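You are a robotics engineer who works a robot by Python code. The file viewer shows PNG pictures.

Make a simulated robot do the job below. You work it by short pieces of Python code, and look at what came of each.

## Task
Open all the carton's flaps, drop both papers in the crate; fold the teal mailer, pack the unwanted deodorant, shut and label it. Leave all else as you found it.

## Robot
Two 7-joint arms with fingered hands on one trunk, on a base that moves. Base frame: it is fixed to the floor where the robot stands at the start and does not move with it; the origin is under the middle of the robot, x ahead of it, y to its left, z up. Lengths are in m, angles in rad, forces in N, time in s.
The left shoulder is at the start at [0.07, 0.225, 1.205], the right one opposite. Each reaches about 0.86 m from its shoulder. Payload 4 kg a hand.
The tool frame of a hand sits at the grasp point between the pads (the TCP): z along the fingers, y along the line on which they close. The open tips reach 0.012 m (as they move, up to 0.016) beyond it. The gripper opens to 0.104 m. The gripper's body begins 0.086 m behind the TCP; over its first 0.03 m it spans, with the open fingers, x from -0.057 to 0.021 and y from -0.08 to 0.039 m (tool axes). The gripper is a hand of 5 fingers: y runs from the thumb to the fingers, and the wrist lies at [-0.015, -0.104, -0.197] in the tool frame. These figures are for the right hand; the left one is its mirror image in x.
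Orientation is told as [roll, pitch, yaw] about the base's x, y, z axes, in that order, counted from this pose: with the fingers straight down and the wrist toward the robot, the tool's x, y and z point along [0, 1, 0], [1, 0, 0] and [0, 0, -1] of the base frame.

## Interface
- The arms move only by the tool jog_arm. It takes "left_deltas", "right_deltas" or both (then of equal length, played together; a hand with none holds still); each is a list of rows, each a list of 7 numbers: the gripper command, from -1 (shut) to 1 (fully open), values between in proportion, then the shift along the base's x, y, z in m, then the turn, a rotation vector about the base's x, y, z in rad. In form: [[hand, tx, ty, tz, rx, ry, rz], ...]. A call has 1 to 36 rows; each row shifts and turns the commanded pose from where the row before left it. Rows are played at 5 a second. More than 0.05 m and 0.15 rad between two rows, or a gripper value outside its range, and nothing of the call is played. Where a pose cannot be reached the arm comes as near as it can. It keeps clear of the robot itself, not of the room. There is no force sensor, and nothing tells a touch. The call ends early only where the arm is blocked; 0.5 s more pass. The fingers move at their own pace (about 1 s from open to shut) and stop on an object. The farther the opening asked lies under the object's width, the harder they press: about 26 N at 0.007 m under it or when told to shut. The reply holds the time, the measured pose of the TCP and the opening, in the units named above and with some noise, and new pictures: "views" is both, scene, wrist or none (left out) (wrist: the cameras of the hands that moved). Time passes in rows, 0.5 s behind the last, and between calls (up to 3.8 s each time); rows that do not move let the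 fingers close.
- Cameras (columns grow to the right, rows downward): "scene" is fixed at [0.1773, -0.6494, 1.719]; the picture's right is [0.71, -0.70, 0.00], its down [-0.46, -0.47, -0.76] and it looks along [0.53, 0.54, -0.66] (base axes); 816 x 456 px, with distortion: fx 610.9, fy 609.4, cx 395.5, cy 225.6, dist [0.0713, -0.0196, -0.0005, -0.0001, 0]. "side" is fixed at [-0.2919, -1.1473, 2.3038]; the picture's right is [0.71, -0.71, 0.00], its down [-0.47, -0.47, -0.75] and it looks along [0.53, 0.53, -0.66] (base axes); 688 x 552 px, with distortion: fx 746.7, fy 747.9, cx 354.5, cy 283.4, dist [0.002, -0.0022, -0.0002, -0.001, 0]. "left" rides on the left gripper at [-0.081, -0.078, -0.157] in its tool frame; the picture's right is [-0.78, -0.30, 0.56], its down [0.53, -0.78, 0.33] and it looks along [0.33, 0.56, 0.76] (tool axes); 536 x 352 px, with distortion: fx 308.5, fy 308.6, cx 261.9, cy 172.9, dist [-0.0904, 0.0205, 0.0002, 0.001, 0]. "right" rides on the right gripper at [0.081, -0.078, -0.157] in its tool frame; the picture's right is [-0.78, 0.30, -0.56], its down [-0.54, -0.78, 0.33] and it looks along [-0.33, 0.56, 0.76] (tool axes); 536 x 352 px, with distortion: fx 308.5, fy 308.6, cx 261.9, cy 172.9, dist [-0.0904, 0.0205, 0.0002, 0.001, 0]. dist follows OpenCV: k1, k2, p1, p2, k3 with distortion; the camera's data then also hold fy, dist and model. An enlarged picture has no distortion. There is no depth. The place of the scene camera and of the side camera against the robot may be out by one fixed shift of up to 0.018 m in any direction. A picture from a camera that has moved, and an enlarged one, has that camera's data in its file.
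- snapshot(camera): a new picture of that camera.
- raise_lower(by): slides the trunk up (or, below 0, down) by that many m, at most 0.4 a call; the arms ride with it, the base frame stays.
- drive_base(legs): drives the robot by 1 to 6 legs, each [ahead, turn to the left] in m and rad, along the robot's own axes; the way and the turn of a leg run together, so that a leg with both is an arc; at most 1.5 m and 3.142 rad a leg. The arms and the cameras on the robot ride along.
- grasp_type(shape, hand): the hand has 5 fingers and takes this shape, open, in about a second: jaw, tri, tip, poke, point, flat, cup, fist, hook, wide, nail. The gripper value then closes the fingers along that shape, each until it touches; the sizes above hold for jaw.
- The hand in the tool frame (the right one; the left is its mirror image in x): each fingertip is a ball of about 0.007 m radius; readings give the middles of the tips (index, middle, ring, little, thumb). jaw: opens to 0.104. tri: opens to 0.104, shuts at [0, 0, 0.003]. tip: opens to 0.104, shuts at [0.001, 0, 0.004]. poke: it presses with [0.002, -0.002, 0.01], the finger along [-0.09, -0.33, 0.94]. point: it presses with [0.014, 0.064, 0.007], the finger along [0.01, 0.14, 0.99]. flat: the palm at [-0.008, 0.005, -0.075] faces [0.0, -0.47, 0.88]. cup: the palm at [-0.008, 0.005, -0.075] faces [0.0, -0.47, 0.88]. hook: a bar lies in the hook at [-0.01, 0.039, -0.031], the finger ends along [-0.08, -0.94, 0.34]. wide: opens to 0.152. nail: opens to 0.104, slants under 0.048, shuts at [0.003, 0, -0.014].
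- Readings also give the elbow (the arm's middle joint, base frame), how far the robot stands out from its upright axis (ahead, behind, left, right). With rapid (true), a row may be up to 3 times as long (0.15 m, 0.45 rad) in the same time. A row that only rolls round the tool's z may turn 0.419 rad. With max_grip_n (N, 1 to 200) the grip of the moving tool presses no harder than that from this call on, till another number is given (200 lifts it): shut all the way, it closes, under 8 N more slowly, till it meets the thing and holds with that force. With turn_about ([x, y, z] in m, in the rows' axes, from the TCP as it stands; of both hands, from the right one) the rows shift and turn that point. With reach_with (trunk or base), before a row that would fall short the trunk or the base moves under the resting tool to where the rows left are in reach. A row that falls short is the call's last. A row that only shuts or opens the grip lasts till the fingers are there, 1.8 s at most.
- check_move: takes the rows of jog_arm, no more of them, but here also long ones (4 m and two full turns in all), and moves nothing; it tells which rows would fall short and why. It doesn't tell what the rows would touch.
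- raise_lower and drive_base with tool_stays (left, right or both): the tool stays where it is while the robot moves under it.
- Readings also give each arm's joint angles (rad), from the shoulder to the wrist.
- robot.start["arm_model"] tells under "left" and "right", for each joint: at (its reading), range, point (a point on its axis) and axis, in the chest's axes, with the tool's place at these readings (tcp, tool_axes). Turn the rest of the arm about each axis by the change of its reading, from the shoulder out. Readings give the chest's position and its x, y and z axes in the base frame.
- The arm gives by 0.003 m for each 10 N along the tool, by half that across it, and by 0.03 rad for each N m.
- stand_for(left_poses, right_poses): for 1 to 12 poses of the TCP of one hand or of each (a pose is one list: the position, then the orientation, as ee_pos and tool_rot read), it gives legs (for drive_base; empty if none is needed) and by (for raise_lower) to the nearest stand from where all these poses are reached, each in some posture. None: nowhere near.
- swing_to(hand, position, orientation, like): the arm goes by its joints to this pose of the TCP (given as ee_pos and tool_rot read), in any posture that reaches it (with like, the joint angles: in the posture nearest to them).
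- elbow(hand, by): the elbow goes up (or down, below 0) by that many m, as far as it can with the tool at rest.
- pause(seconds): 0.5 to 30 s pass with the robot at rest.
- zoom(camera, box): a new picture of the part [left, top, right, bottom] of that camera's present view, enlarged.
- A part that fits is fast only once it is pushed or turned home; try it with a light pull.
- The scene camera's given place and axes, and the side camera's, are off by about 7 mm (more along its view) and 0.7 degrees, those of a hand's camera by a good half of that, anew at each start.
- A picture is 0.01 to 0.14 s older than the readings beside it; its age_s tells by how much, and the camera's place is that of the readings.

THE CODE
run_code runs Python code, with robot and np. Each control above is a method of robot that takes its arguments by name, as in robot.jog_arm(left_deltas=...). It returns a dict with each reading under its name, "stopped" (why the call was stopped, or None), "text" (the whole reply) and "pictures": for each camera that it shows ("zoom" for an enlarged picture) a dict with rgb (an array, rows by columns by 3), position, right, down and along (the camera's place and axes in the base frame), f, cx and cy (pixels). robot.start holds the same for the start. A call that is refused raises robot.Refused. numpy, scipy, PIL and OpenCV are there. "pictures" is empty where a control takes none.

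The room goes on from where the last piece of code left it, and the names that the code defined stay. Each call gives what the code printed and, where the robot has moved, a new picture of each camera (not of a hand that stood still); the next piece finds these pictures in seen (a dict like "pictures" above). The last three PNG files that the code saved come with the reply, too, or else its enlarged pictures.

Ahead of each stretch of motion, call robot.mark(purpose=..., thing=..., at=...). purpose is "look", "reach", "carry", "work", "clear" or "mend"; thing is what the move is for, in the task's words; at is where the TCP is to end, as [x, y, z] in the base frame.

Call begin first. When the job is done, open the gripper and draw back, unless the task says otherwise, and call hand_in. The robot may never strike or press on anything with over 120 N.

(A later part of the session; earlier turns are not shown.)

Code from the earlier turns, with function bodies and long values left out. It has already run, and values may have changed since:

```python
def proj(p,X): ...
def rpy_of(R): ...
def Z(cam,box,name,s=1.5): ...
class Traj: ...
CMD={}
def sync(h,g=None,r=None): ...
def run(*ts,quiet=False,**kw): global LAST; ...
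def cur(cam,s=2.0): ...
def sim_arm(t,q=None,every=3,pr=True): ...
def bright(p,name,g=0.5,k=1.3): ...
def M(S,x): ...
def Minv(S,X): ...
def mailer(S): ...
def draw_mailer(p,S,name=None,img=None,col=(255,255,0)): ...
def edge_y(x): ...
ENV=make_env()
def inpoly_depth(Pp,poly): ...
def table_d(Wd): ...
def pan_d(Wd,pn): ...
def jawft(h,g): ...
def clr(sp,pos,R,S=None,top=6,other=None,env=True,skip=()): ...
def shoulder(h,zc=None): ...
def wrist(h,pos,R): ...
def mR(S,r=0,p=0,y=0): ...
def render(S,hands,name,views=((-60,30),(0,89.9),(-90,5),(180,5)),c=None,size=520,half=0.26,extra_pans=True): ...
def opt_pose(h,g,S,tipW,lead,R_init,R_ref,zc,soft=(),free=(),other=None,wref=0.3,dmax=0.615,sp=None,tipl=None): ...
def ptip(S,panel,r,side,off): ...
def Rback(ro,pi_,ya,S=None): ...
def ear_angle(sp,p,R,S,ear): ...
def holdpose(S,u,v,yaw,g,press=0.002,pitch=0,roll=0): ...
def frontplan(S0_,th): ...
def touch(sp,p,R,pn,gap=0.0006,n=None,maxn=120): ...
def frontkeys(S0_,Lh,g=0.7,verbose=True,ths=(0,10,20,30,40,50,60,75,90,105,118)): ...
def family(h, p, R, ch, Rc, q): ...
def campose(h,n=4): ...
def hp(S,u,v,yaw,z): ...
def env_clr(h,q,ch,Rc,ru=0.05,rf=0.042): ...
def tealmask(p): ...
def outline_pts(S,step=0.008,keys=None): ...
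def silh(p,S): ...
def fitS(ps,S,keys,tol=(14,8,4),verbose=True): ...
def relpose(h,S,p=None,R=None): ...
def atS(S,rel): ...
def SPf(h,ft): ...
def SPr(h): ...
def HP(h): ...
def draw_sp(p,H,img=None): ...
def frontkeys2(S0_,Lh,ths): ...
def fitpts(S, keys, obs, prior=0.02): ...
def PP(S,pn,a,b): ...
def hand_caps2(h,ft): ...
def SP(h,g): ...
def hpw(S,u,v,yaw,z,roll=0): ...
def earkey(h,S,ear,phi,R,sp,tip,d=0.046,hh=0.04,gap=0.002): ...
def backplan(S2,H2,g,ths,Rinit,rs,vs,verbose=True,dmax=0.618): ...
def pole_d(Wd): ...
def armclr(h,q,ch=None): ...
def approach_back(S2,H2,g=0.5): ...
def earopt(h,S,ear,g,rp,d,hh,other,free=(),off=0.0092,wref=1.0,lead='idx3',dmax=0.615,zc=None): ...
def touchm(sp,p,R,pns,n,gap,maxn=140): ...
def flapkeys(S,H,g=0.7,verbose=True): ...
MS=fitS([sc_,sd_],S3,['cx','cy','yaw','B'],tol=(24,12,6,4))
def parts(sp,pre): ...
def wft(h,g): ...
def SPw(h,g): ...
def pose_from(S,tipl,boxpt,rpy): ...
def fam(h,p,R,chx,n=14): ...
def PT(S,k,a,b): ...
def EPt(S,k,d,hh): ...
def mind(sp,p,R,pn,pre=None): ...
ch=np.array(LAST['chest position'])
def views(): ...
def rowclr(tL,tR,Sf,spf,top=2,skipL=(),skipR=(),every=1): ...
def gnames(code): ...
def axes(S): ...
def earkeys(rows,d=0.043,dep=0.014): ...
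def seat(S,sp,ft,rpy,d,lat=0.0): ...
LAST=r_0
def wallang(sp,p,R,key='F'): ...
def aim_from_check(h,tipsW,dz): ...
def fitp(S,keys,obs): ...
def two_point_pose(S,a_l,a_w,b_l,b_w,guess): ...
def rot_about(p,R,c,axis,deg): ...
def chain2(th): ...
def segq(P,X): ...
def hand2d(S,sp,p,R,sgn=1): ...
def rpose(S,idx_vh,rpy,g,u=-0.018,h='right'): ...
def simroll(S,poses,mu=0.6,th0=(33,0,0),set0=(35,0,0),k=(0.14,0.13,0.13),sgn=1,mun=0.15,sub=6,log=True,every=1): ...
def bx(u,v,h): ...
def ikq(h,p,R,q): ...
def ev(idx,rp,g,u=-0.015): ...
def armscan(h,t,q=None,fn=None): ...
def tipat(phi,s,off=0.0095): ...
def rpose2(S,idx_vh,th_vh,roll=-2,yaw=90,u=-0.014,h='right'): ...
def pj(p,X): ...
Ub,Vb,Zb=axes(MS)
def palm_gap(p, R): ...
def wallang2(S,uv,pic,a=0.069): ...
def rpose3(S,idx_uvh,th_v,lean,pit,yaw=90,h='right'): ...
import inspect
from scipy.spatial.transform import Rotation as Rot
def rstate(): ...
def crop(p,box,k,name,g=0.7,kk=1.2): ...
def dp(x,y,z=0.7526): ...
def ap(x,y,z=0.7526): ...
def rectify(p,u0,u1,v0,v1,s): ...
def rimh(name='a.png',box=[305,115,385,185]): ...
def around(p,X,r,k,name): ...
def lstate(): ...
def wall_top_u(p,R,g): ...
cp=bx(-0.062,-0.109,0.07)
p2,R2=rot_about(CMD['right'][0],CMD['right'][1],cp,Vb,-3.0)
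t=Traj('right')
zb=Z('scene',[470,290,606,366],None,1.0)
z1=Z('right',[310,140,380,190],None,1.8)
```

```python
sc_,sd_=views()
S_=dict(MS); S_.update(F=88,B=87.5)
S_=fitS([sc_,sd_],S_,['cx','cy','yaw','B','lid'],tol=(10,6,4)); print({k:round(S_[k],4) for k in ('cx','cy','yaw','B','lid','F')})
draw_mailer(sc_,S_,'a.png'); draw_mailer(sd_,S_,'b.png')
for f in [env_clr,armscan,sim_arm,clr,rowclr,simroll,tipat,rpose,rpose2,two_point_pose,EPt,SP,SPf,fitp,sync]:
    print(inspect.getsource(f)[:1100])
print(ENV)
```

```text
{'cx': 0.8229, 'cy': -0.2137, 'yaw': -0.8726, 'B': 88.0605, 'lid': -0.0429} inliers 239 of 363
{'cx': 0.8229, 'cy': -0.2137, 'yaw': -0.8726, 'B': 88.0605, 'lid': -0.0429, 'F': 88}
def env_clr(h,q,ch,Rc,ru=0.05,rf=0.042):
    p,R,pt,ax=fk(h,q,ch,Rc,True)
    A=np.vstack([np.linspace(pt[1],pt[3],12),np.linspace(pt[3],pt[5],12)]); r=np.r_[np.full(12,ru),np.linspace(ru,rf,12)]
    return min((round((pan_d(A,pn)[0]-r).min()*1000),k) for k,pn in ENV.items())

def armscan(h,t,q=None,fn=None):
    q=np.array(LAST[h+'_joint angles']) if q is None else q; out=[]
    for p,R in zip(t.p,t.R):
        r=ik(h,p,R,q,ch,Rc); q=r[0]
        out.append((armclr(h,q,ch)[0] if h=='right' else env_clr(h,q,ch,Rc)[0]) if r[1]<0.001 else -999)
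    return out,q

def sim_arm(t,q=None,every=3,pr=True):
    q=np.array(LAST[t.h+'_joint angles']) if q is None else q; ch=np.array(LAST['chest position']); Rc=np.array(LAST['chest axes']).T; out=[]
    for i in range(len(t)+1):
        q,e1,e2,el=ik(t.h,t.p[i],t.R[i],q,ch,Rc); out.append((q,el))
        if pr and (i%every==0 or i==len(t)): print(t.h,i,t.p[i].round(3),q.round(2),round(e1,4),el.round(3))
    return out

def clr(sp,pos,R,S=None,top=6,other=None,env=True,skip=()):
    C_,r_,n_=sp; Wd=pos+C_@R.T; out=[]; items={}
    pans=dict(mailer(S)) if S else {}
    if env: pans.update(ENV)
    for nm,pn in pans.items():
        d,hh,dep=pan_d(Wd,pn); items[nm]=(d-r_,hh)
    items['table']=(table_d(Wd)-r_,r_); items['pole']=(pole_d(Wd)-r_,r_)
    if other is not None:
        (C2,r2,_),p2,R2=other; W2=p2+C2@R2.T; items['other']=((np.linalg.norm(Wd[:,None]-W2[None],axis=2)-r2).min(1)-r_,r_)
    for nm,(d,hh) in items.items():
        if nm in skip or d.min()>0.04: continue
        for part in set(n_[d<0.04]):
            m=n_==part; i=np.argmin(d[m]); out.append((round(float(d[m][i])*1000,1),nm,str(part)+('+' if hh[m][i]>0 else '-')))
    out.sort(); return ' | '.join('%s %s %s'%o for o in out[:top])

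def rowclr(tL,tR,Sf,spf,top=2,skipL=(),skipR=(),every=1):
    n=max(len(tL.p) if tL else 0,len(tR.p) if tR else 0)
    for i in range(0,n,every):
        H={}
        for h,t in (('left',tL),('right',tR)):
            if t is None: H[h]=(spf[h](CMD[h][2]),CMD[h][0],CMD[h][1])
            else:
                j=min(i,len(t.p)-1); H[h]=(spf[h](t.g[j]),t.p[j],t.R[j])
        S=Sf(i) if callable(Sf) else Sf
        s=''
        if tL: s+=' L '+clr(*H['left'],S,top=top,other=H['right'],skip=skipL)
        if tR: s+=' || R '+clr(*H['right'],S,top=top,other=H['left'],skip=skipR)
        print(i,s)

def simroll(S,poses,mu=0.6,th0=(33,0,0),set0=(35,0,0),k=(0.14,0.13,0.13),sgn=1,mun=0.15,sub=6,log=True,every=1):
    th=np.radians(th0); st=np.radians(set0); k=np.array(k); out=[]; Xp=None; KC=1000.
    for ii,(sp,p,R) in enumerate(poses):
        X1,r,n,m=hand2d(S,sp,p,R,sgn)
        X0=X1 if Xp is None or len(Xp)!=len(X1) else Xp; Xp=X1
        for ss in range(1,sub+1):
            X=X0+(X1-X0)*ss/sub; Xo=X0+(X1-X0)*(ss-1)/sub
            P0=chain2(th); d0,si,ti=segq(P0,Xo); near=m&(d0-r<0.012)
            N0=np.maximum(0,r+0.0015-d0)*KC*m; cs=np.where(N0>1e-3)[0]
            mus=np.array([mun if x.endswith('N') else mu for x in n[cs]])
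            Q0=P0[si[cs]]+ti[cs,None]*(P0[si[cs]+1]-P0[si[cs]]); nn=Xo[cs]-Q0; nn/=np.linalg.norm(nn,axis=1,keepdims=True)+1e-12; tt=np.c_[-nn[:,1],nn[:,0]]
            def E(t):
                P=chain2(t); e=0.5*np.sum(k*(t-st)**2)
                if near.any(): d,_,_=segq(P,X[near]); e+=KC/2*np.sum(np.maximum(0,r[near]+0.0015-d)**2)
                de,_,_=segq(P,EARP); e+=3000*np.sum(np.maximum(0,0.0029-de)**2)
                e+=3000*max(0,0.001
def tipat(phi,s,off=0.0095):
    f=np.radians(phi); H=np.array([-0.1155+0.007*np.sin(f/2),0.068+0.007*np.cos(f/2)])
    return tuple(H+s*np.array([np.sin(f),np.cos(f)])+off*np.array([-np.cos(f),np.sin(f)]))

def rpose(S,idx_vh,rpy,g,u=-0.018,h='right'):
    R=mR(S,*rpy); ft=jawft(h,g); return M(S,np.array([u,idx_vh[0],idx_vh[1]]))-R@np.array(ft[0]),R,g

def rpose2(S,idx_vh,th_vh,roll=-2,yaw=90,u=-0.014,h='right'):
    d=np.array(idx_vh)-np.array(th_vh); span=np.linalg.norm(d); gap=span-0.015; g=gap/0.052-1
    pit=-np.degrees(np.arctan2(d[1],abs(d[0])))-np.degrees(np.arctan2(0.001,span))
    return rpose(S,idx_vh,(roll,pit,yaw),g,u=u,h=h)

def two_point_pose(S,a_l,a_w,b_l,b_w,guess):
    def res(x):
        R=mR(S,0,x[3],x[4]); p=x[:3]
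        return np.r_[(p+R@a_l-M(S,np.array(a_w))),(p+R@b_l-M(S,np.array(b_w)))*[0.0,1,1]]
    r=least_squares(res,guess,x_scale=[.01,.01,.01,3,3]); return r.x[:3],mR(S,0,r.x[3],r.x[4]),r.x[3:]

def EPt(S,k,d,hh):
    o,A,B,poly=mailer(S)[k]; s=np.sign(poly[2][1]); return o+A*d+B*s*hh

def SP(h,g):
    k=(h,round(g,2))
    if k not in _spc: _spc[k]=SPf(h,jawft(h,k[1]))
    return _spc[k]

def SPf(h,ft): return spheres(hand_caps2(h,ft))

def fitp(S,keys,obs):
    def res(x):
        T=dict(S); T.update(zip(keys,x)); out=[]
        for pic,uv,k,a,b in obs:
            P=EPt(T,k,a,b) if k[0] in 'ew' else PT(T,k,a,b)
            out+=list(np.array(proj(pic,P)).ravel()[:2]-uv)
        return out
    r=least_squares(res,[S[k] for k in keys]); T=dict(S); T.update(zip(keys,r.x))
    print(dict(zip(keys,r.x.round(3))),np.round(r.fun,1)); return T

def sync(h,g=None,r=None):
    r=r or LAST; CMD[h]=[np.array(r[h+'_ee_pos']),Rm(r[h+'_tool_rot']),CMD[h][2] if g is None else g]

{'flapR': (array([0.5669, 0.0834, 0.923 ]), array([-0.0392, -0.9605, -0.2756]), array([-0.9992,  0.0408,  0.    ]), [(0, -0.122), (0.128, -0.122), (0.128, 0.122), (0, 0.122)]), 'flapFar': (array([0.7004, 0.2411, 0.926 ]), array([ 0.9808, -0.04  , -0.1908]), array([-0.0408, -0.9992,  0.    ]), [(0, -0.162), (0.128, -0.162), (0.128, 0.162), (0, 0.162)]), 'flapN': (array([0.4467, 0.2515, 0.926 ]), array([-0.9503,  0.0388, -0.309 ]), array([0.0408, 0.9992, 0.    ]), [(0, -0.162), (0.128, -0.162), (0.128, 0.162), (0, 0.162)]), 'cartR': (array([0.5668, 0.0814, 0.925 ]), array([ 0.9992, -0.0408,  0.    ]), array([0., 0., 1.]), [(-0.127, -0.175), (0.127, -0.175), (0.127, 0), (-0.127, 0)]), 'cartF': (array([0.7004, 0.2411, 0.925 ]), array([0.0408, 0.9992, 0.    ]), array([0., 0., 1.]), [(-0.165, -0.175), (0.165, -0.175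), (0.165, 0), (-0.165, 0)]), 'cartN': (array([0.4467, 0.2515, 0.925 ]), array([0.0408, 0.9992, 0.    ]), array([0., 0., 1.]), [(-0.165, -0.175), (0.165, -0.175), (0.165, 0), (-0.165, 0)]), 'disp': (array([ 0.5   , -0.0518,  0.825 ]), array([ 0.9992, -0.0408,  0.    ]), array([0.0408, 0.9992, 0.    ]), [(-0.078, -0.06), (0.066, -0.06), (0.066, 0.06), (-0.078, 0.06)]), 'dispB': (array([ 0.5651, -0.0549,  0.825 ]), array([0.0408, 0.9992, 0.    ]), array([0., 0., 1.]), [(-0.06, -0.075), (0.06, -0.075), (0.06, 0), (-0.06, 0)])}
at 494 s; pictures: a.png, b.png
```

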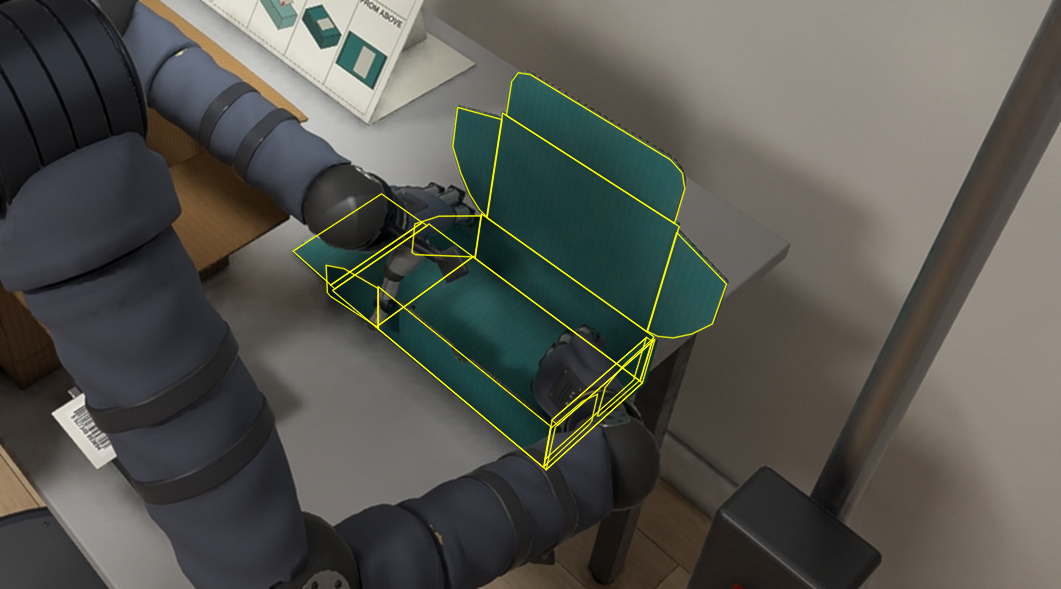

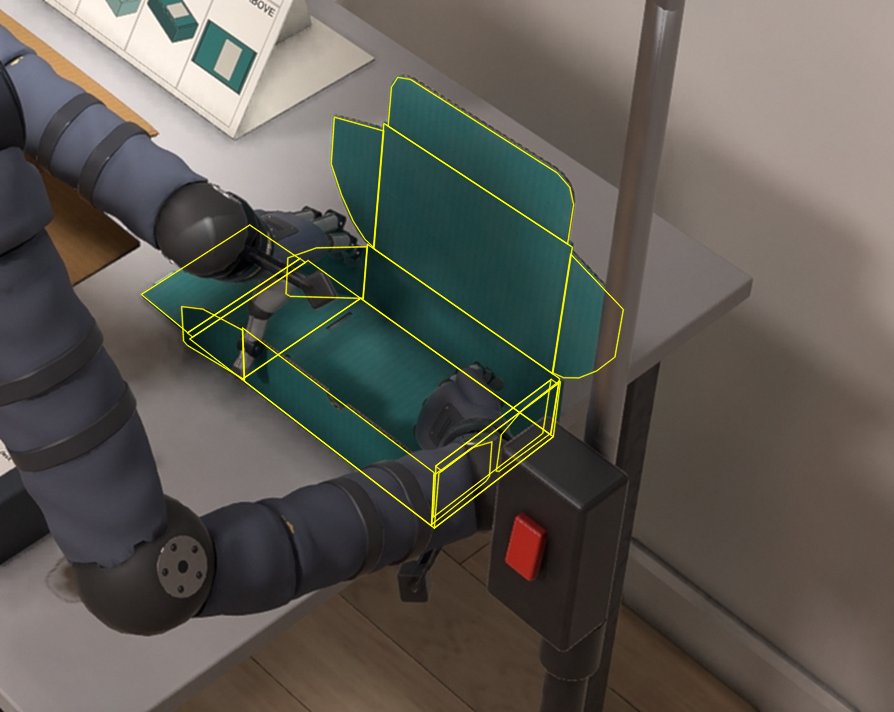

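```python
MS=dict(S_); Ub,Vb,Zb=axes(MS)
SN=dict(MS); SN.update(cx=0.818,cy=-0.258,yaw=-3.0)
def lpose(S,idx_uvh,rpy,g,shape='jaw',k=0,h='left'):
    R=mR(S,*rpy); ft=np.array(jawft(h,g) if shape=='jaw' else wft(h,g)); return M(S,np.array(idx_uvh,float))-R@ft[k],R,g
def earpose(S,aF,aB,rho=0.05,hh=0.045,off=0.0095,roll=0):
    def pt(a,sg):
        a=np.radians(a); return np.array([sg*(0.0733+0.003)-sg*(rho*np.sin(a)-off*np.cos(a)),0.1128+rho*np.cos(a)+off*np.sin(a)])
    T,I=pt(aF,-1),pt(aB,1); d=I-T; span=np.linalg.norm(d)
    gs=np.linspace(-1,1,201); sp_=[np.linalg.norm(np.array(wft('left',g))[0,:2]-np.array(wft('left',g))[4,:2]) for g in gs]; g=float(np.interp(span,sp_,gs))
    ft=np.array(wft('left',g)); dl=ft[0]-ft[4]; yaw=np.degrees(np.arctan2(d[1],d[0])-np.arctan2(dl[0],dl[1]))
    return lpose(S,(I[0],I[1],hh),(roll,0,yaw),g,'wide'),yaw
for aF,aB in ((-12,30),(10,45),(35,55),(60,70),(90,90),(110,110),(125,125)):
    (p,R,g),yw=earpose(SN,aF,aB); S=dict(SN,eFL=aF,eBL=aB)
    print(aF,aB,np.round(Minv(SN,p),3),round(g,2),round(yw,1),clr(SPw('left',g),p,R,S,top=5))
def chk(h,poses,start=None):
    t=Traj(h)
    for p,R,g in poses: t.add(p,R,g)
    r=robot.check_move(**{h+'_deltas':t.rows()}); return r['text']
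PL=[(CMD['left'][0]+[0,0,0.03],CMD['left'][1],0.9)]+[earpose(SN,a,b)[0] for a,b in ((-12,30),(35,55),(90,90),(125,125))]
PL+=[lpose(SN,(0.05,0.16,0.11),(0,5,0),-0.3),lpose(SN,(0.06,0.235,0.012),(0,25,0),-0.5),lpose(SN,(0.06,0.18,0.11),(0,25,0),-0.5),lpose(SN,(0.02,0.26,0.10),(0,10,-10),-0.35)]
PL+=[lpose(SN,(0.0,0.25,0.047),(0,0,-10),-0.35),lpose(SN,(0.0,0.142,0.10),(0,-22,-44),-0.35)]
for ph,s,pt,yw,g in ((30,0.038,-22,-70,-0.35),(90,0.044,-15,-85,-0.2),(120,0.046,-11,-89,-0.05)):
    v,hh=tipat(ph,s); PL.append(lpose(SN,(-0.014,-v,hh),(0,pt,yw),g))
PL.append(lpose(SN,(-0.014,0.1,0.028),(0,0,-90),0.6)); PL.append(lpose(SN,(-0.014,0.1,0.028),(0,-15,-90),0.6))
print(chk('left',PL)[:1500])
```

```text
-12 30 [-0.018  0.164  0.037] 0.85 2.2 -8.1 eFL th2+ | -7.5 eFL th3- | -4.2 eBL idx2- | -2.4 eBL idx3- | 7.8 eBL mid2-
10 45 [-0.014  0.162  0.047] 0.45 -1.4 -5.2 eFL th2- | -4.7 eBL idx2- | -4.5 eFL th3- | -2.9 eBL idx3- | 12.3 eBL mid2-
35 55 [-0.007  0.157  0.048] 0.07 -2.3 -3.9 eFL th2- | -1.7 eFL th3- | 0.7 eBL idx2- | 2.2 eBL idx3- | 9.4 eBL idxN-
60 70 [-0.002  0.145  0.048] -0.27 -1.0 -5.1 eFL th2- | -2.6 eFL th3- | 1.3 eBL idx2- | 2.1 eBL idx3- | 6.9 eBL idxN-
90 90 [0.    0.125 0.049] -0.51 6.5 -9.0 eFL th2- | -6.5 eFL th3- | -0.3 eBL idx2- | 1.7 eBL idx3- | 5.5 eBL idxN-
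110 110 [0.    0.108 0.049] -0.52 6.6 -8.5 eFL th2- | -6.3 eFL th3- | -3.6 eBL idx2- | -1.3 eBL idx3- | 3.9 eBL idxN-
125 125 [0.    0.095 0.049] -0.41 5.8 -6.9 eFL th2- | -6.1 eFL th3- | -5.7 eBL idx2- | -3.3 eBL idx3- | 2.5 eFL thN-
left hand would fall short: row 5 (row 5: the arm would meet the robot's body; short by 0.02 m and 0.017 rad; another posture of the arm reaches the last pose; with reach_with the robot looks for a place from which the rows are in reach)
left fingertips at the last pose, as now bent (base frame): [[0.808, -0.182, 0.801], [0.825, -0.184, 0.799], [0.842, -0.185, 0.804], [0.859, -0.175, 0.822], [0.822, -0.03, 0.759]]
at 494 s; pictures: scene, side
```

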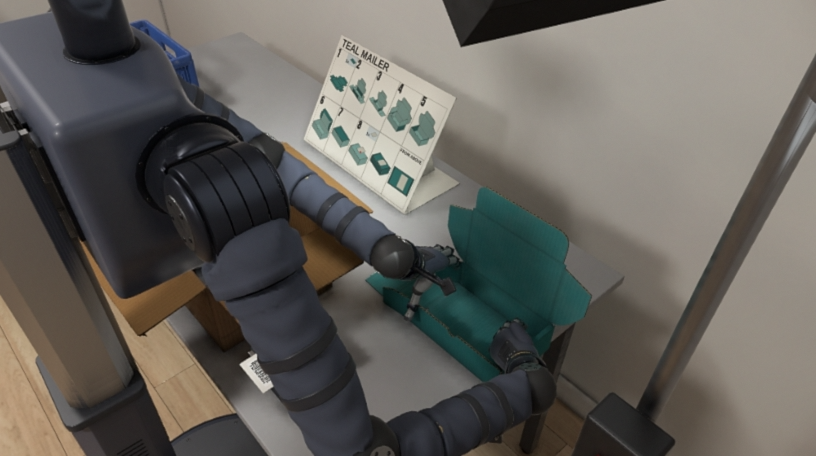

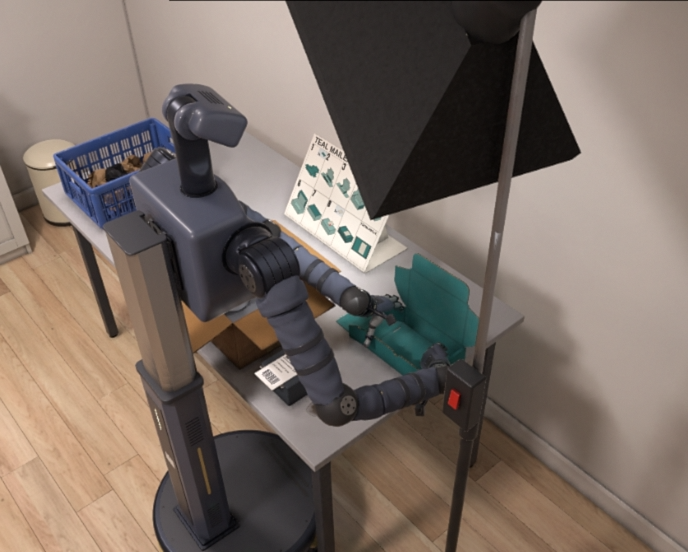

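```python
print(LAST['time_s'],CMD['left'][0],CMD['right'][0])
def plist(roll):
    PL=[(CMD['left'][0]+[0,0,0.03],CMD['left'][1],0.9)]+[earpose(SN,a,b,roll=r_)[0] for a,b,r_ in ((-12,30,0),(35,55,roll/3),(90,90,roll*0.7),(122,122,roll))]
    PL+=[lpose(SN,(0.05,0.16,0.11),(0,5,0),-0.3),lpose(SN,(0.06,0.235,0.012),(0,25,0),-0.5),lpose(SN,(0.06,0.18,0.11),(0,25,0),-0.5),lpose(SN,(0.02,0.26,0.10),(0,10,-10),-0.35)]
    PL+=[lpose(SN,(0.0,0.25,0.047),(0,0,-10),-0.35),lpose(SN,(0.0,0.142,0.10),(0,-22,-44),-0.35)]
    for ph,s,pt,yw,g in ((30,0.038,-22,-70,-0.35),(90,0.044,-15,-85,-0.2),(120,0.046,-11,-89,-0.05)):
        v,hh=tipat(ph,s); PL.append(lpose(SN,(-0.014,-v,hh),(0,pt,yw),g))
    PL.append(lpose(SN,(-0.014,0.1,0.028),(0,0,-90),0.6)); PL.append(lpose(SN,(-0.014,0.1,0.028),(0,-15,-90),0.6))
    return PL
for roll in (-10,-16): print(roll,chk('left',plist(roll)).split('\n')[0][:400])
PL=plist(-14); q=np.array(LAST['left_joint angles'])
for i,(p,R,g) in enumerate(PL):
    t=Traj('left',[PL[i-1][0],PL[i-1][1],PL[i-1][2]] if i else None); t.to(p,R,g,n=6); c,q=armscan('left',t,q)
    print(i,np.round(p,3),min(c),np.round(q,2),round(np.linalg.norm(wrist('left',p,R)-shoulder('left',ch)),3) if False else '')
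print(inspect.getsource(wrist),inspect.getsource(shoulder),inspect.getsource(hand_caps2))
```

```text
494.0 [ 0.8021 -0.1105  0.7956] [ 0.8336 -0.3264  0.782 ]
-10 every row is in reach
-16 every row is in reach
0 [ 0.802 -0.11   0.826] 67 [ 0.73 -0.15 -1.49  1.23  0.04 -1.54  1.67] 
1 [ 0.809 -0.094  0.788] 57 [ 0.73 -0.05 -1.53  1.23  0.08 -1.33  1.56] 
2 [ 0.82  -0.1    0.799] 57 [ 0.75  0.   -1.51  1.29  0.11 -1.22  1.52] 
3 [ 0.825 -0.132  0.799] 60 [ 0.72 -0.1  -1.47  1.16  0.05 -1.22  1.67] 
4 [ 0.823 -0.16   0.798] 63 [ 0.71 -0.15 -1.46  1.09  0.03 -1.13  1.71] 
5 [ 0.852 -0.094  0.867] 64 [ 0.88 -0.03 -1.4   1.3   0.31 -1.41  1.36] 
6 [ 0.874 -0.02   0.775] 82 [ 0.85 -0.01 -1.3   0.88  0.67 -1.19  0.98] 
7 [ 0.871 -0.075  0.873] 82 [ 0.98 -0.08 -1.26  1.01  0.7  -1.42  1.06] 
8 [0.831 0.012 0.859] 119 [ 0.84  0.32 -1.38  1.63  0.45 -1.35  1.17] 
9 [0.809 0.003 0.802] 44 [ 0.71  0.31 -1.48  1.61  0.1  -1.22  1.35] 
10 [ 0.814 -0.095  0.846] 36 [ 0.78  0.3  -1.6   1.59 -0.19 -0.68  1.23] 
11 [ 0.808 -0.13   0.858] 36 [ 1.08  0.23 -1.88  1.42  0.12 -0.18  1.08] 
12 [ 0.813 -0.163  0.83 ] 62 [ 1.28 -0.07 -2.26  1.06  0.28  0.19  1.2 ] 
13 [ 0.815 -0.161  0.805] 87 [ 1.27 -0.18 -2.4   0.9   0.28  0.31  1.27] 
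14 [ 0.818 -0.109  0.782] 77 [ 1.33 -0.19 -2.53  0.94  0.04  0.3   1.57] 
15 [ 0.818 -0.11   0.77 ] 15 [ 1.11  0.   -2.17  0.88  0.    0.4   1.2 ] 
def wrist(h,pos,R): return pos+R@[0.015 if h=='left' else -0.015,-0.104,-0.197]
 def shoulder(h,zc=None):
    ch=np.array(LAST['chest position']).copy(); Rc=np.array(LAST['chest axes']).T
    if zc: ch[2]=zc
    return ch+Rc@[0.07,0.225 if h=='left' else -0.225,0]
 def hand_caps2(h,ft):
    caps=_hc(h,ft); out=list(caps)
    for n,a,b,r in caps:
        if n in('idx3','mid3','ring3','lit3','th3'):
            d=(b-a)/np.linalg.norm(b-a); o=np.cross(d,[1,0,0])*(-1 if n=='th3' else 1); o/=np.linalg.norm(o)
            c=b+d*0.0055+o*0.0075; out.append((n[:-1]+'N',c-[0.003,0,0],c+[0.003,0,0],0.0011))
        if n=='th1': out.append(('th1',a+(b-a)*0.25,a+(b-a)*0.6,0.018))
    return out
at 494 s; pictures: scene, side
```

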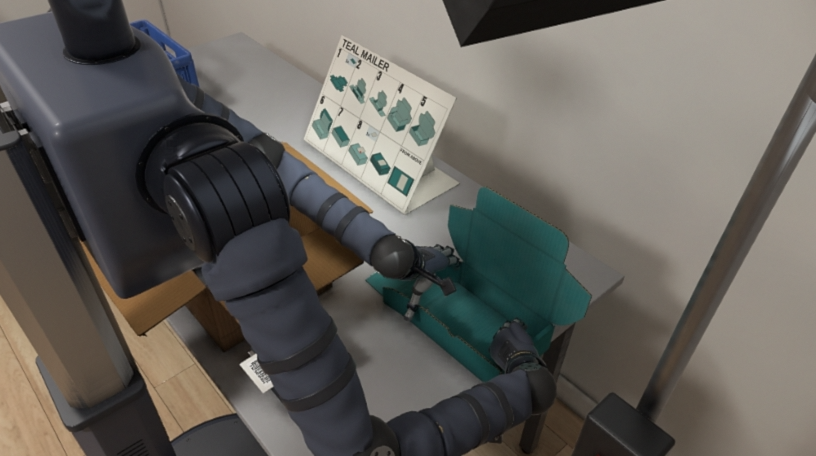

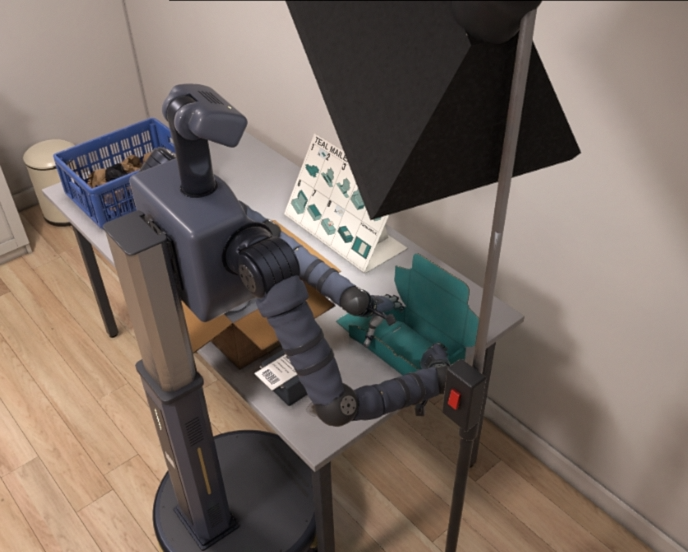

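```python
MS['F']=87.5; SN['F']=87.5
def lerpS(A,B,a): return {k:A[k]+(B[k]-A[k])*a for k in A}
rstate()
pr_,Rr_=CMD['right'][0],CMD['right'][1]; ftr=np.array(jawft('right',-0.2))
i0=Minv(MS,pr_+Rr_@ftr[0]); print(i0)
tgt=M(SN,np.array([i0[0],-0.1012,i0[2]])); dR=Rot.from_rotvec([0,0,np.radians(SN['yaw']-MS['yaw'])]).as_matrix()
R2=dR@Rr_; p2=tgt-R2@ftr[0]; print(p2-pr_)
tr=Traj('right'); tr.hold(1); tr.via([(p2,R2,-0.2)],v=0.008,w=0.05)
(pE,RE,gE),yw=earpose(SN,-12,35,hh=0.05); print(pE,gE,yw)
tl=Traj('left'); tl.via([(CMD['left'][0]+[-0.002,0,0.022],CMD['left'][1],0.9),(pE+[0,0,0.036],RE,0.92)],v=0.01,w=0.05)
print(len(tr),len(tl),armscan('right',tr)[0],armscan('left',tl)[0])
def Sf(i):
    j=min(i,len(tr)); x=Minv(MS,tr.p[j]+tr.R[j]@ftr[0])[1]; return lerpS(MS,SN,np.clip((-0.1012-x)/0.0445,0,1))
spf={'left':lambda g:SPw('left',g),'right':lambda g:SP('right',g)}
rowclr(tl,tr,Sf,spf,top=3,skipR=('base',))
```

```text
tcp [ 0.0114 -0.1131  0.0321] defl [-1.1 -0.5  1.4] gap 0.0411
[[0.0116, -0.085, 0.0234], [0.023, -0.085, 0.0371], [0.0313, -0.0844, 0.0524], [0.0322, -0.0821, 0.0715], [0.0124, -0.1425, 0.031]]
[ 0.0126 -0.085   0.0229]
[-0.0099 -0.0608  0.    ]
[ 0.8069 -0.0943  0.795 ] 0.7953592232776898 1.6628184548639413
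10 8 [119, 119, 116, 110, 105, 99, 93, 87, 81, 75, 72] [67, 70, 73, 75, 76, 79, 81, 82, 83]
0  L -4.3 eBL ring3- | -2.9 eBL mid3+ | -2.1 eBL midN- || R 2.0 R1 palm- | 2.0 R2 palm- | 4.6 R th1-
1  L -3.6 eBL ring3- | -2.5 eBL mid3+ | -1.7 eBL midN+ || R 2.0 R1 palm- | 2.0 R2 palm- | 4.6 R th1-
2  L -1.3 eBL midN+ | -0.4 eBL mid3+ | 2.6 eBL ring3- || R 0.1 R1 palm- | 0.1 R2 palm- | 3.1 R palm+
3  L 2.6 eBL mid3+ | 3.4 eBL midN- | 7.0 eBL idxN+ || R -3.1 R1 palm- | -3.1 R2 palm- | -0.1 R palm+
4  L 5.5 eBL mid3- | 7.9 eBL midN- | 8.3 wL idxN+ || R -5.1 R1 palm- | -5.1 R2 palm- | -1.9 R palm+
5  L 7.9 wL idxN+ | 11.1 wL idx3+ | 11.8 eBL mid3- || R -5.1 R1 palm- | -5.1 R2 palm- | -2.0 R palm+
6  L 6.7 wL idxN+ | 9.8 wL idx3+ | 11.0 wL mid2+ || R -5.1 R1 palm- | -5.1 R2 palm- | -2.0 R palm+
7  L 6.1 wL idxN+ | 8.8 wL idx3+ | 10.5 wL mid2+ || R -5.2 R1 palm- | -5.2 R2 palm- | -2.1 R palm+
8  L 9.2 wL idxN+ | 10.4 wL idx3+ | 11.1 wL idx2+ || R -5.2 R1 palm- | -5.2 R2 palm- | -2.1 R palm+
9  L 12.2 wL idx2+ | 13.3 wL idx3+ | 14.7 wL idxN+ || R -5.2 R1 palm- | -5.2 R2 palm- | -2.1 R palm+
10  L 13.2 wL idx2+ | 14.8 wL idx3+ | 17.1 wL idxN+ || R -5.4 R1 palm- | -5.4 R2 palm- | -2.3 R palm+
at 494 s; pictures: none, as the robot has not moved
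```

```python
p2b=p2+np.array([0,0,0.011])
tr=Traj('right'); tr.hold(1); tr.via([(p2+(pr_-p2)*0.72+[0,0,0.011],Rr_,-0.2),(p2b,R2,-0.2)],v=0.010,w=0.05)
tl=Traj('left'); tl.via([(CMD['left'][0]+[-0.004,0,0.022],CMD['left'][1],0.9),(pE+[-0.004,0,0.036],RE,0.92)],v=0.013,w=0.06)
rowclr(tl,tr,Sf,spf,top=2,skipR=('base',),every=2)
robot.mark(purpose='work',thing='teal mailer: drawn clear of the carton',at=[float(x) for x in tr.p[-1]])
r=run(tl,tr,quiet=True)
sc_,sd_=views()
S_=fitS([sc_,sd_],dict(SN),['cx','cy','yaw','B','lid'],tol=(14,8,4)); draw_mailer(sc_,S_,'a.png'); draw_mailer(sd_,S_,'b.png')
```

```text
0  L -4.3 eBL ring3- | -2.9 eBL mid3+ || R 2.0 R1 palm- | 2.0 R2 palm-
2  L 0.2 eBL midN- | 1.3 eBL mid3+ || R 2.5 R1 palm- | 2.5 R2 palm-
4  L 9.2 eBL mid3+ | 10.7 wL idxN+ || R -0.8 R2 mid3- | -0.7 R2 idx3-
6  L 9.3 wL idxN+ | 12.3 wL idx3+ || R -0.7 R2 mid3- | -0.6 R2 idx3-
8  L 15.9 wL idx2+ | 16.4 wL idxN+ || R -0.6 R2 mid3- | -0.4 R2 idx3-
TEXT: ["left joints allow a turn about the tool's z of: [1.396, -0.524]", "right joints allow a turn about the tool's z of: [2.443, -4.014]"]
{'cx': 0.8172, 'cy': -0.2604, 'yaw': -2.3666, 'B': 88.0672, 'lid': -0.2346} inliers 288 of 367
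at 497 s; pictures: scene, right, left, side, a.png, b.png
```

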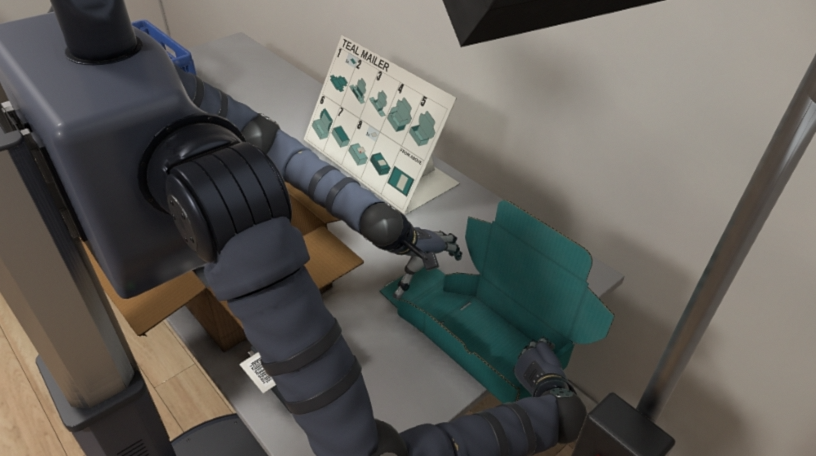

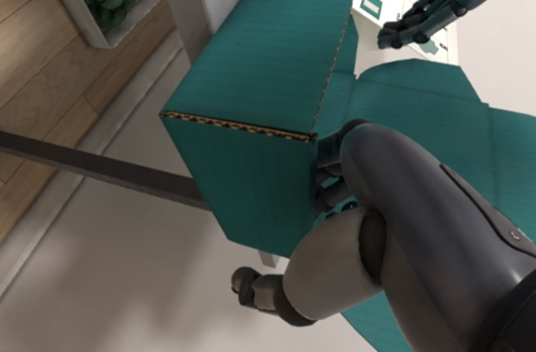

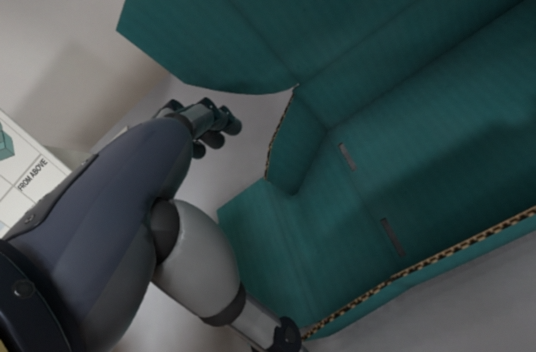

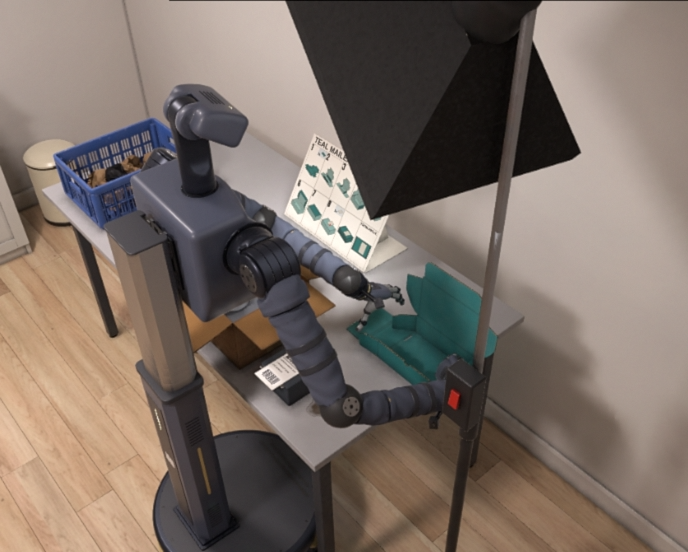

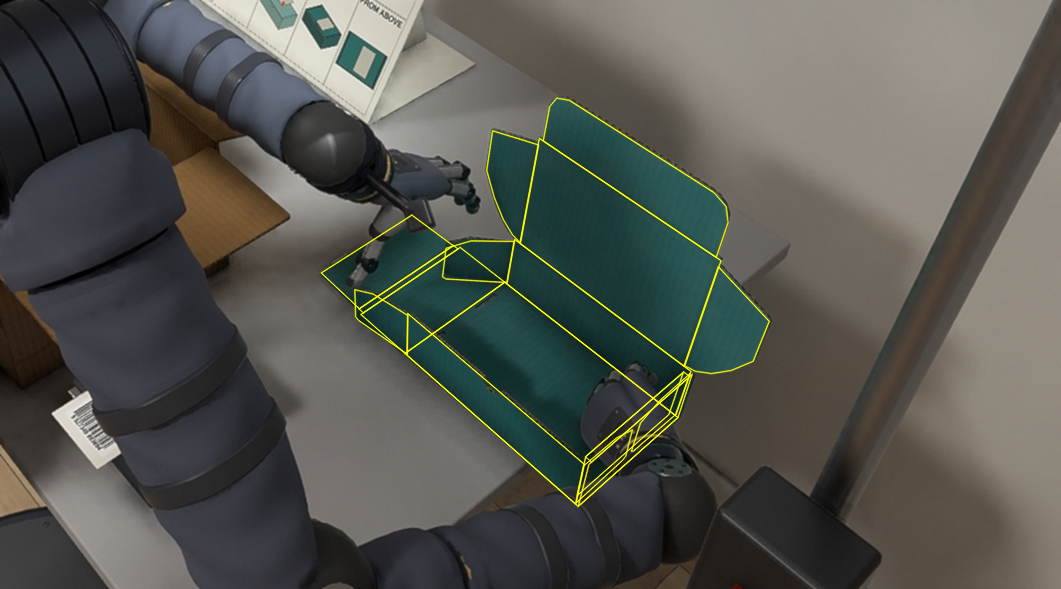

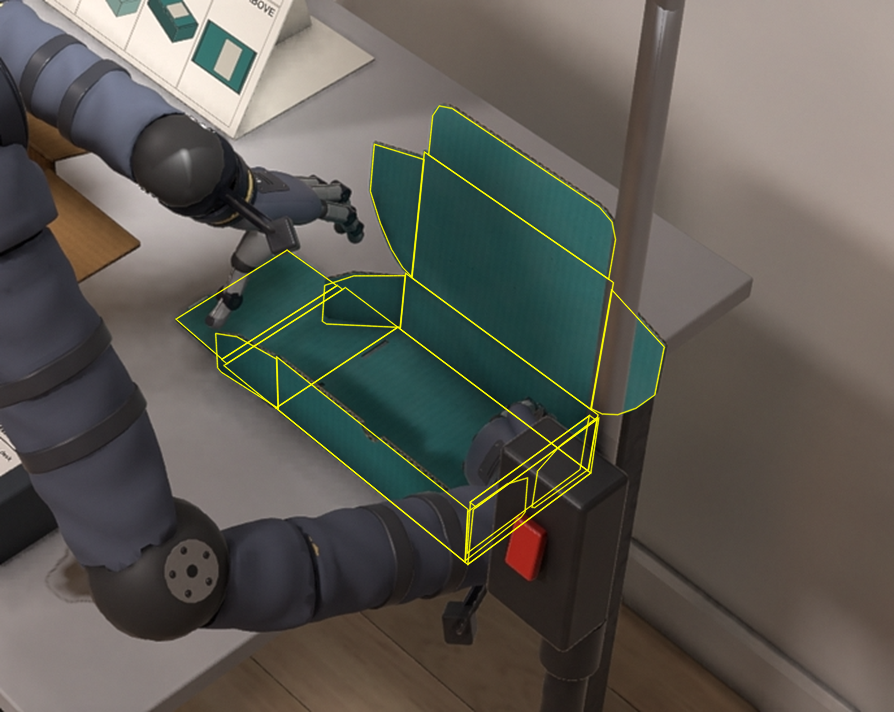

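```python
MS=dict(S_); Ub,Vb,Zb=axes(MS)
pl=cur('left',2.0); draw_mailer(pl,MS,'a.png')
def edge_v(S): return float(np.mean([Minv(S,np.array([x,edge_y(x),0.75]))[1] for x in (0.745,0.89)]))
print('edge v',[round(Minv(MS,np.array([x,edge_y(x),0.75]))[1],4) for x in (0.745,0.89)])
gB=0.9
def basehold(S,th_v=-0.086,pit=4,z=0.757,yaw=88,u=-0.012,g=gB):
    R=mR(S,0,pit,yaw); p=M(S,np.array([u,th_v+0.008+(g+1)*0.026,0])); p[2]=z; return p,R,g
pB,RB,_=basehold(MS)
pa=M(MS,np.array([0.005,-0.108,0.095])); 
tr=Traj('right'); tr.via([(CMD['right'][0]+[0,0.004,0.025],mR(MS,-40,2,89),0.0),(pa,mR(MS,-18,0,88),0.4),(M(MS,np.array([-0.012,-0.022,0.088])),mR(MS,0,2,88),gB),(pB+[0,0.002,0.02],RB,gB)],v=0.03,w=0.12,ease=(True,False),smooth=0.015); tr.to(pB,RB,gB,n=3)
print(len(tr),armscan('right',tr)[0])
rowclr(None,tr,MS,spf,top=3)
print(robot.check_move(right_deltas=tr.rows())['text'][:200])
```

```text
edge v [np.float64(-0.0528), np.float64(-0.0528)]
14 [71, 71, 61, 57, 57, 60, 69, 84, 98, 109, 117, 126, 128, 131, 132]
0  || R 1.3 R2 mid3- | 1.6 R2 idx3- | 2.4 R2 ring3-
1  || R 4.8 R2 mid3- | 4.9 R2 idx3- | 6.0 R1 ring3-
2  || R 11.5 R2 idx3- | 11.7 R1 mid3- | 11.7 R2 mid3-
3  || R 18.4 R1 idx3- | 18.4 R2 idx3- | 19.8 R1 mid3-
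4  || R 26.6 R1 idx3- | 26.6 R2 idx3- | 28.9 R1 mid3-
5  || R 29.3 lid lit3+ | 29.6 lid litN+ | 32.5 lid lit2+
6  || R 26.1 R th3- | 26.1 R1 th3- | 29.7 lid lit3+
7  || R 14.0 R th3- | 14.0 R1 th3- | 15.9 R2 th3+
8  || R 16.2 R1 th3- | 16.2 R2 th3- | 16.3 R1 thN-
9  || R 17.9 R1 thN- | 17.9 R2 thN- | 20.8 R1 th3-
10  || R 15.3 R2 thN- | 18.0 R2 th3- | 19.3 eFR thN+
11  || R 8.9 base midN+ | 9.8 base mid3+ | 10.7 base idx3+
12  || R 3.4 base midN+ | 4.3 base mid3+ | 5.2 base idx3+
13  || R -5.7 base mid3+ | -4.8 base idx3+ | -4.3 table midN+
14  || R -8.8 table midN+ | -7.9 table mid3+ | -7.0 table idx3+
every row is in reach
right fingertips at the last pose, as now bent (base frame): [[0.798, -0.261, 0.753], [0.815, -0.262, 0.753], [0.832, -0.263, 0.757], [0.848, -0.262, 0.769], [0.8, -0.318, 0.758]
at 497 s; pictures: scene, side, a.png
```

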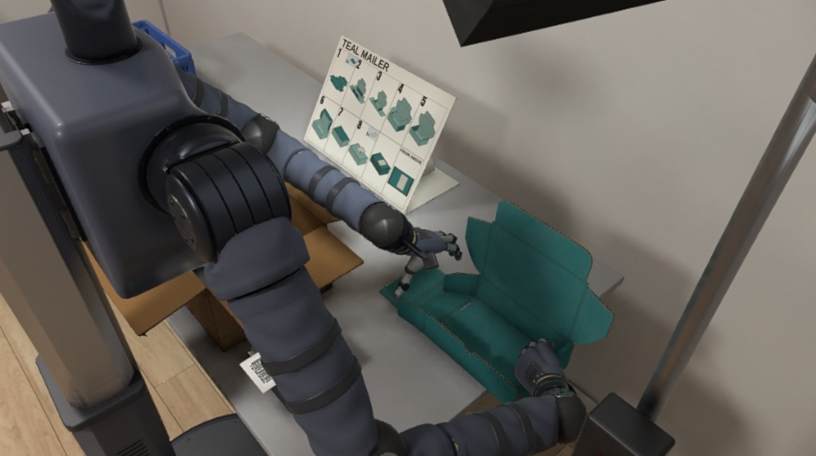

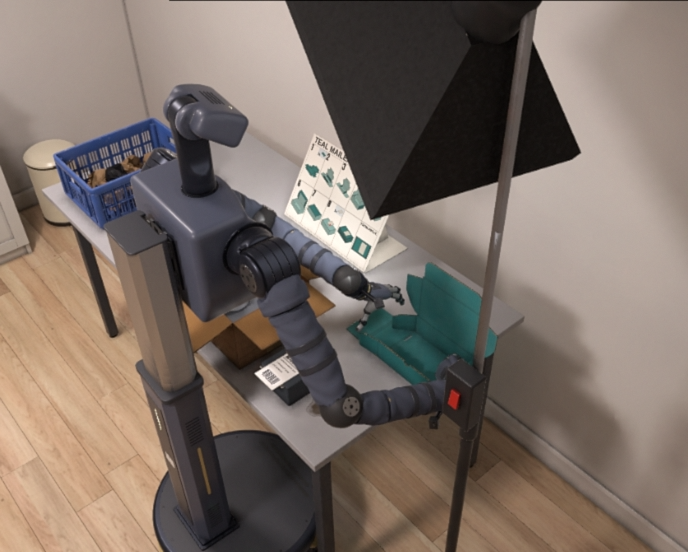

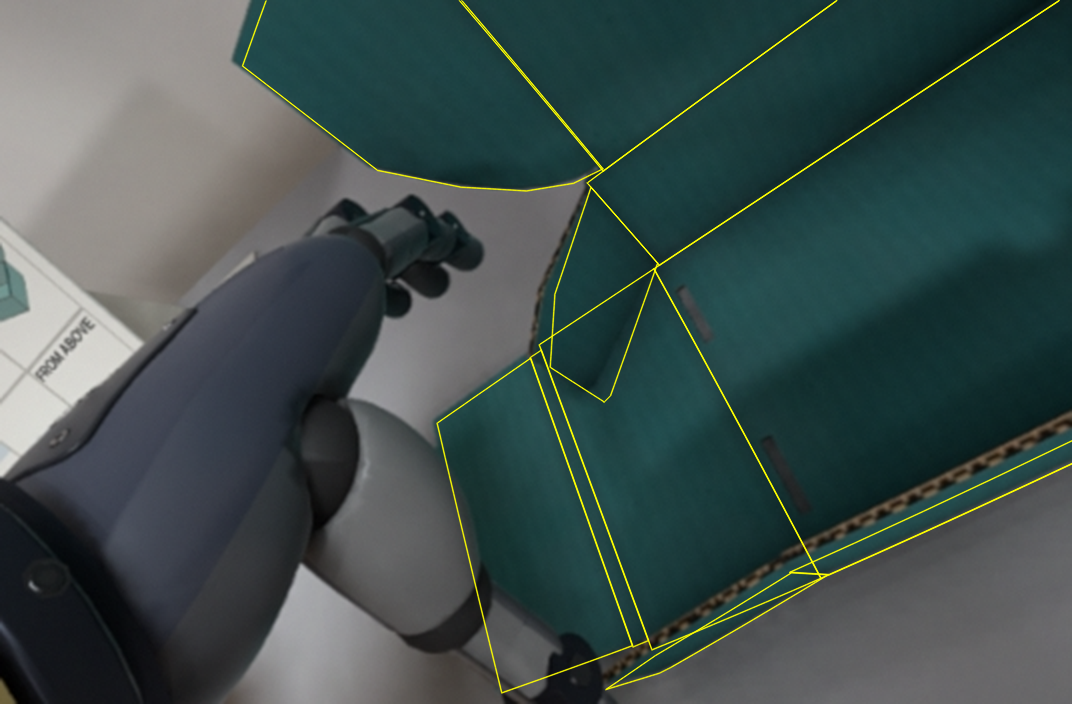

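```python
MS.update(F=89.5,eBL=40,eFL=-5)
def pclr(S,panel,sp,p,R):
    C_,r_,n_=sp; d,hh,dep=pan_d(p+C_@R.T,mailer(S)[panel]); i=np.argmin(d-r_); return (d-r_)[i],n_[i]
def push_angle(S,key,sp,p,R,a0,amax=150,panels=None):
    a=a0
    while a<amax:
        T=dict(S); T[key]=a; c=min(pclr(T,k,sp,p,R) for k in (panels or [key]))
        if c[0]>=0: return a,c[1]
        a+=1
    return a,c[1]
def earpose2(S,aF,aB,roll,rho=0.05,hh=0.05,off=0.013,yaw=None):
    (p,R,g),yw=earpose(S,aF,aB,rho=rho,hh=hh,off=off,roll=roll)
    if yaw is not None: R=mR(S,roll,0,yaw)
    return p,R,g
EW=[earpose2(MS,-17,22,0,yaw=0),earpose2(MS,5,33,-1,yaw=-1),earpose2(MS,30,45,-3,yaw=-1),earpose2(MS,55,60,-5,yaw=0),earpose2(MS,80,80,-7,yaw=2),earpose2(MS,103,103,-9,yaw=2),earpose2(MS,122,122,-11,yaw=2)]
aF,aB=-5,40
for p,R,g in EW:
    sp=SPw('left',g); aF,nF=push_angle(MS,'eFL',sp,p,R,aF); aB,nB=push_angle(MS,'eBL',sp,p,R,aB)
    print(np.round(Minv(MS,p),3),round(g,2),aF,nF,aB,nB,'|',clr(sp,p,R,dict(MS,eFL=aF,eBL=aB),top=4,other=(SP('right',gB),pB,RB)), '||',clr(sp,p,R,MS,top=2,other=(SP('right',gB),pB,RB),skip=('eFL','eBL')))
print(Minv(MS,CMD['left'][0]))
```

```text
[-0.013  0.164  0.035] 1.0 -5 th2 40 idx2 | 1.7 eFL th2- | 4.2 eFL th3- | 9.8 eBL idx2- | 12.8 eBL idx3- || 19.2 wL idx1+ | 19.5 wL idx2+
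[-0.012  0.166  0.046] 0.71 4 th2 40 idx2 | 0.0 eFL th2- | 0.4 eFL th3- | 3.2 eBL idx2- | 5.0 eBL idx3- || 28.0 wL idx2+ | 28.3 wL idx1+
[-0.006  0.163  0.053] 0.28 26 th3 42 idx2 | 0.1 eBL idx2- | 0.7 eFL th3- | 0.9 eBL idx3- | 2.1 eFL th2- || 27.1 wL idx1+ | 27.8 wL idx2+
[-0.001  0.154  0.053] -0.12 26 thN 56 idx3 | 0.1 eFL thN+ | 0.8 eBL idx3- | 1.9 eFL th3+ | 2.3 eBL idx2- || 21.7 wL idx1+ | 22.4 wL idx2+
[0.    0.138 0.053] -0.43 26 th2 77 idx3 | 0.8 eBL idx3- | 1.7 eBL idx2- | 4.2 eBL idxN- | 17.1 eBL mid3- || 24.3 wL idx1+ | 25.0 wL idx2+
[0.    0.118 0.053] -0.55 26 th2 102 idx2 | 0.1 eBL idx2- | 1.9 eBL idx3- | 3.6 eBL idxN- | 16.6 eBL idx1- || 24.5 wL mid1+ | 25.2 wL mid2+
[0.    0.101 0.052] -0.49 26 th2 124 idx2 | 0.6 eBL idx2- | 2.4 eBL idx3- | 5.4 eBL idxN- | 13.7 eBL mid2- || 22.6 wL mid1+ | 23.0 wL ring1+
[-0.0211  0.1654  0.0797]
at 497 s; pictures: none, as the robot has not moved
```

```python
EW=[earpose2(MS,-19,20,0,yaw=0,hh=0.05),earpose2(MS,5,35,-1,yaw=-1,hh=0.044),earpose2(MS,30,48,-3,yaw=-1,hh=0.042,rho=0.048),earpose2(MS,55,62,-5,yaw=0,hh=0.042,rho=0.047),earpose2(MS,80,82,-7,yaw=3,hh=0.042,rho=0.047),earpose2(MS,103,103,-9,yaw=4,hh=0.042,rho=0.047),earpose2(MS,122,122,-11,yaw=4,hh=0.042,rho=0.047)]
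tE=Traj('left',list(EW[0]))
for (p,R,g),n in zip(EW[1:],(3,3,3,3,2,2)): tE.to(p,R,g,n=n) if False else [tE.add(tE.p[-1]+(p-tE.p[-1])/(n-k),Rot.from_rotvec(Rot.from_matrix(R@tE.R[-1].T).as_rotvec()/(n-k)).as_matrix()@tE.R[-1],tE.g[-1]+(g-tE.g[-1])/(n-k)) for k in range(n)]
def lin(t,wp,n):
    p,R,g=wp
    for k in range(n): t.add(t.p[-1]+(p-t.p[-1])/(n-k),Rot.from_rotvec(Rot.from_matrix(R@t.R[-1].T).as_rotvec()/(n-k)).as_matrix()@t.R[-1],t.g[-1]+(g-t.g[-1])/(n-k))
    return t
aF,aB=-5,40
for i in range(len(tE.p)):
    p,R,g=tE.p[i],tE.R[i],tE.g[i]; sp=SPw('left',g); aF,nF=push_angle(MS,'eFL',sp,p,R,aF); aB,nB=push_angle(MS,'eBL',sp,p,R,aB); ft=np.array(wft('left',g))
    print(i,round(g,2),aF,nF,aB,nB,'th',np.round(Minv(MS,p+R@ft[4]),3),'ix',np.round(Minv(MS,p+R@ft[0]),3),'||',clr(sp,p,R,MS,top=2,other=(SP('right',gB),pB,RB),skip=('eFL','eBL')))
t=Traj('left'); lin(t,EW[0],4); [t.add(p,R,g) for p,R,g in zip(tE.p[1:],tE.R[1:],tE.g[1:])]
print(robot.check_move(left_deltas=t.rows())['text'][:300],armscan('left',t)[0])
```

```text
0 1.0 -5 th2 40 idx2 th [-0.096  0.163  0.051] ix [0.071 0.158 0.05 ] || 17.5 wL idx1+ | 17.9 wL idx2+
1 0.9 2 th2 40 idx2 th [-0.092  0.164  0.048] ix [0.067 0.158 0.047] || 21.6 wL idx1+ | 22.0 wL idx2+
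2 0.79 8 th2 40 idx2 th [-0.088  0.165  0.046] ix [0.062 0.158 0.045] || 26.1 wL idx1+ | 26.5 wL idx2+
3 0.69 11 th2 41 idx2 th [-0.085  0.166  0.045] ix [0.058 0.159 0.044] || 31.7 wL idx1+ | 31.9 wL idx2+
4 0.55 18 th2 45 idx2 th [-0.078  0.165  0.043] ix [0.055 0.157 0.042] || 32.4 L mid3+ | 33.4 L midN+
5 0.42 25 th2 48 idx2 th [-0.071  0.163  0.042] ix [0.052 0.155 0.041] || 31.5 L mid3+ | 32.0 L midN+
6 0.29 32 th2 48 idx2 th [-0.064  0.162  0.043] ix [0.049 0.154 0.042] || 29.4 wL idx1+ | 30.1 wL idx2+
7 0.17 39 th2 49 idx2 th [-0.057  0.158  0.043] ix [0.046 0.151 0.042] || 25.7 wL idx1+ | 26.4 wL idx2+
8 0.05 46 th2 52 idx2 th [-0.051  0.155  0.043] ix [0.044 0.148 0.042] || 24.0 wL idx1+ | 24.7 wL idx2+
9 -0.07 54 th2 57 idx3 th [-0.045  0.151  0.042] ix [0.041 0.145 0.042] || 22.4 wL idx1+ | 23.1 wL idx2+
10 -0.16 64 th2 63 idx3 th [-0.041  0.146  0.042] ix [0.038 0.141 0.042] || 22.2 wL idx1+ | 22.9 wL idx2+
11 -0.26 73 th2 70 idx3 th [-0.037  0.14   0.042] ix [0.035 0.136 0.042] || 22.2 wL idx1+ | 22.9 wL idx2+
12 -0.36 82 th2 77 idx3 th [-0.032  0.134  0.042] ix [0.031 0.132 0.042] || 23.1 wL idx1+ | 23.8 wL idx2+
13 -0.42 95 th2 88 idx2 th [-0.03   0.125  0.042] ix [0.029 0.123 0.042] || 23.9 wL idx1+ | 24.6 wL idx2+
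14 -0.48 108 th2 100 idx2 th [-0.028  0.116  0.042] ix [0.027 0.114 0.042] || 23.9 wL mid1+ | 24.6 wL mid2+
15 -0.45 118 th2 112 idx2 th [-0.029  0.108  0.042] ix [0.028 0.106 0.042] || 22.5 wL mid1+ | 23.2 wL mid2+
16 -0.42 128 th2 122 idx2 th [-0.03   0.1    0.042] ix [0.029 0.098 0.042] || 21.6 wL mid1+ | 22.3 wL mid2+
every row is in reach
left fingertips at the last pose, as now bent (base frame): [[0.901, -0.159, 0.808], [0.901, -0.143, 0.804], [0.901, -0.125, 0.804], [0.895, -0.105, 0.821], [0.742, -0.158, 0.807]] [83, 76, 70, 63, 57, 57, 58, 59, 59, 60, 60, 60, 60, 60, 61, 62, 63, 65, 65, 66, 67]
at 497 s; pictures: scene, side
```

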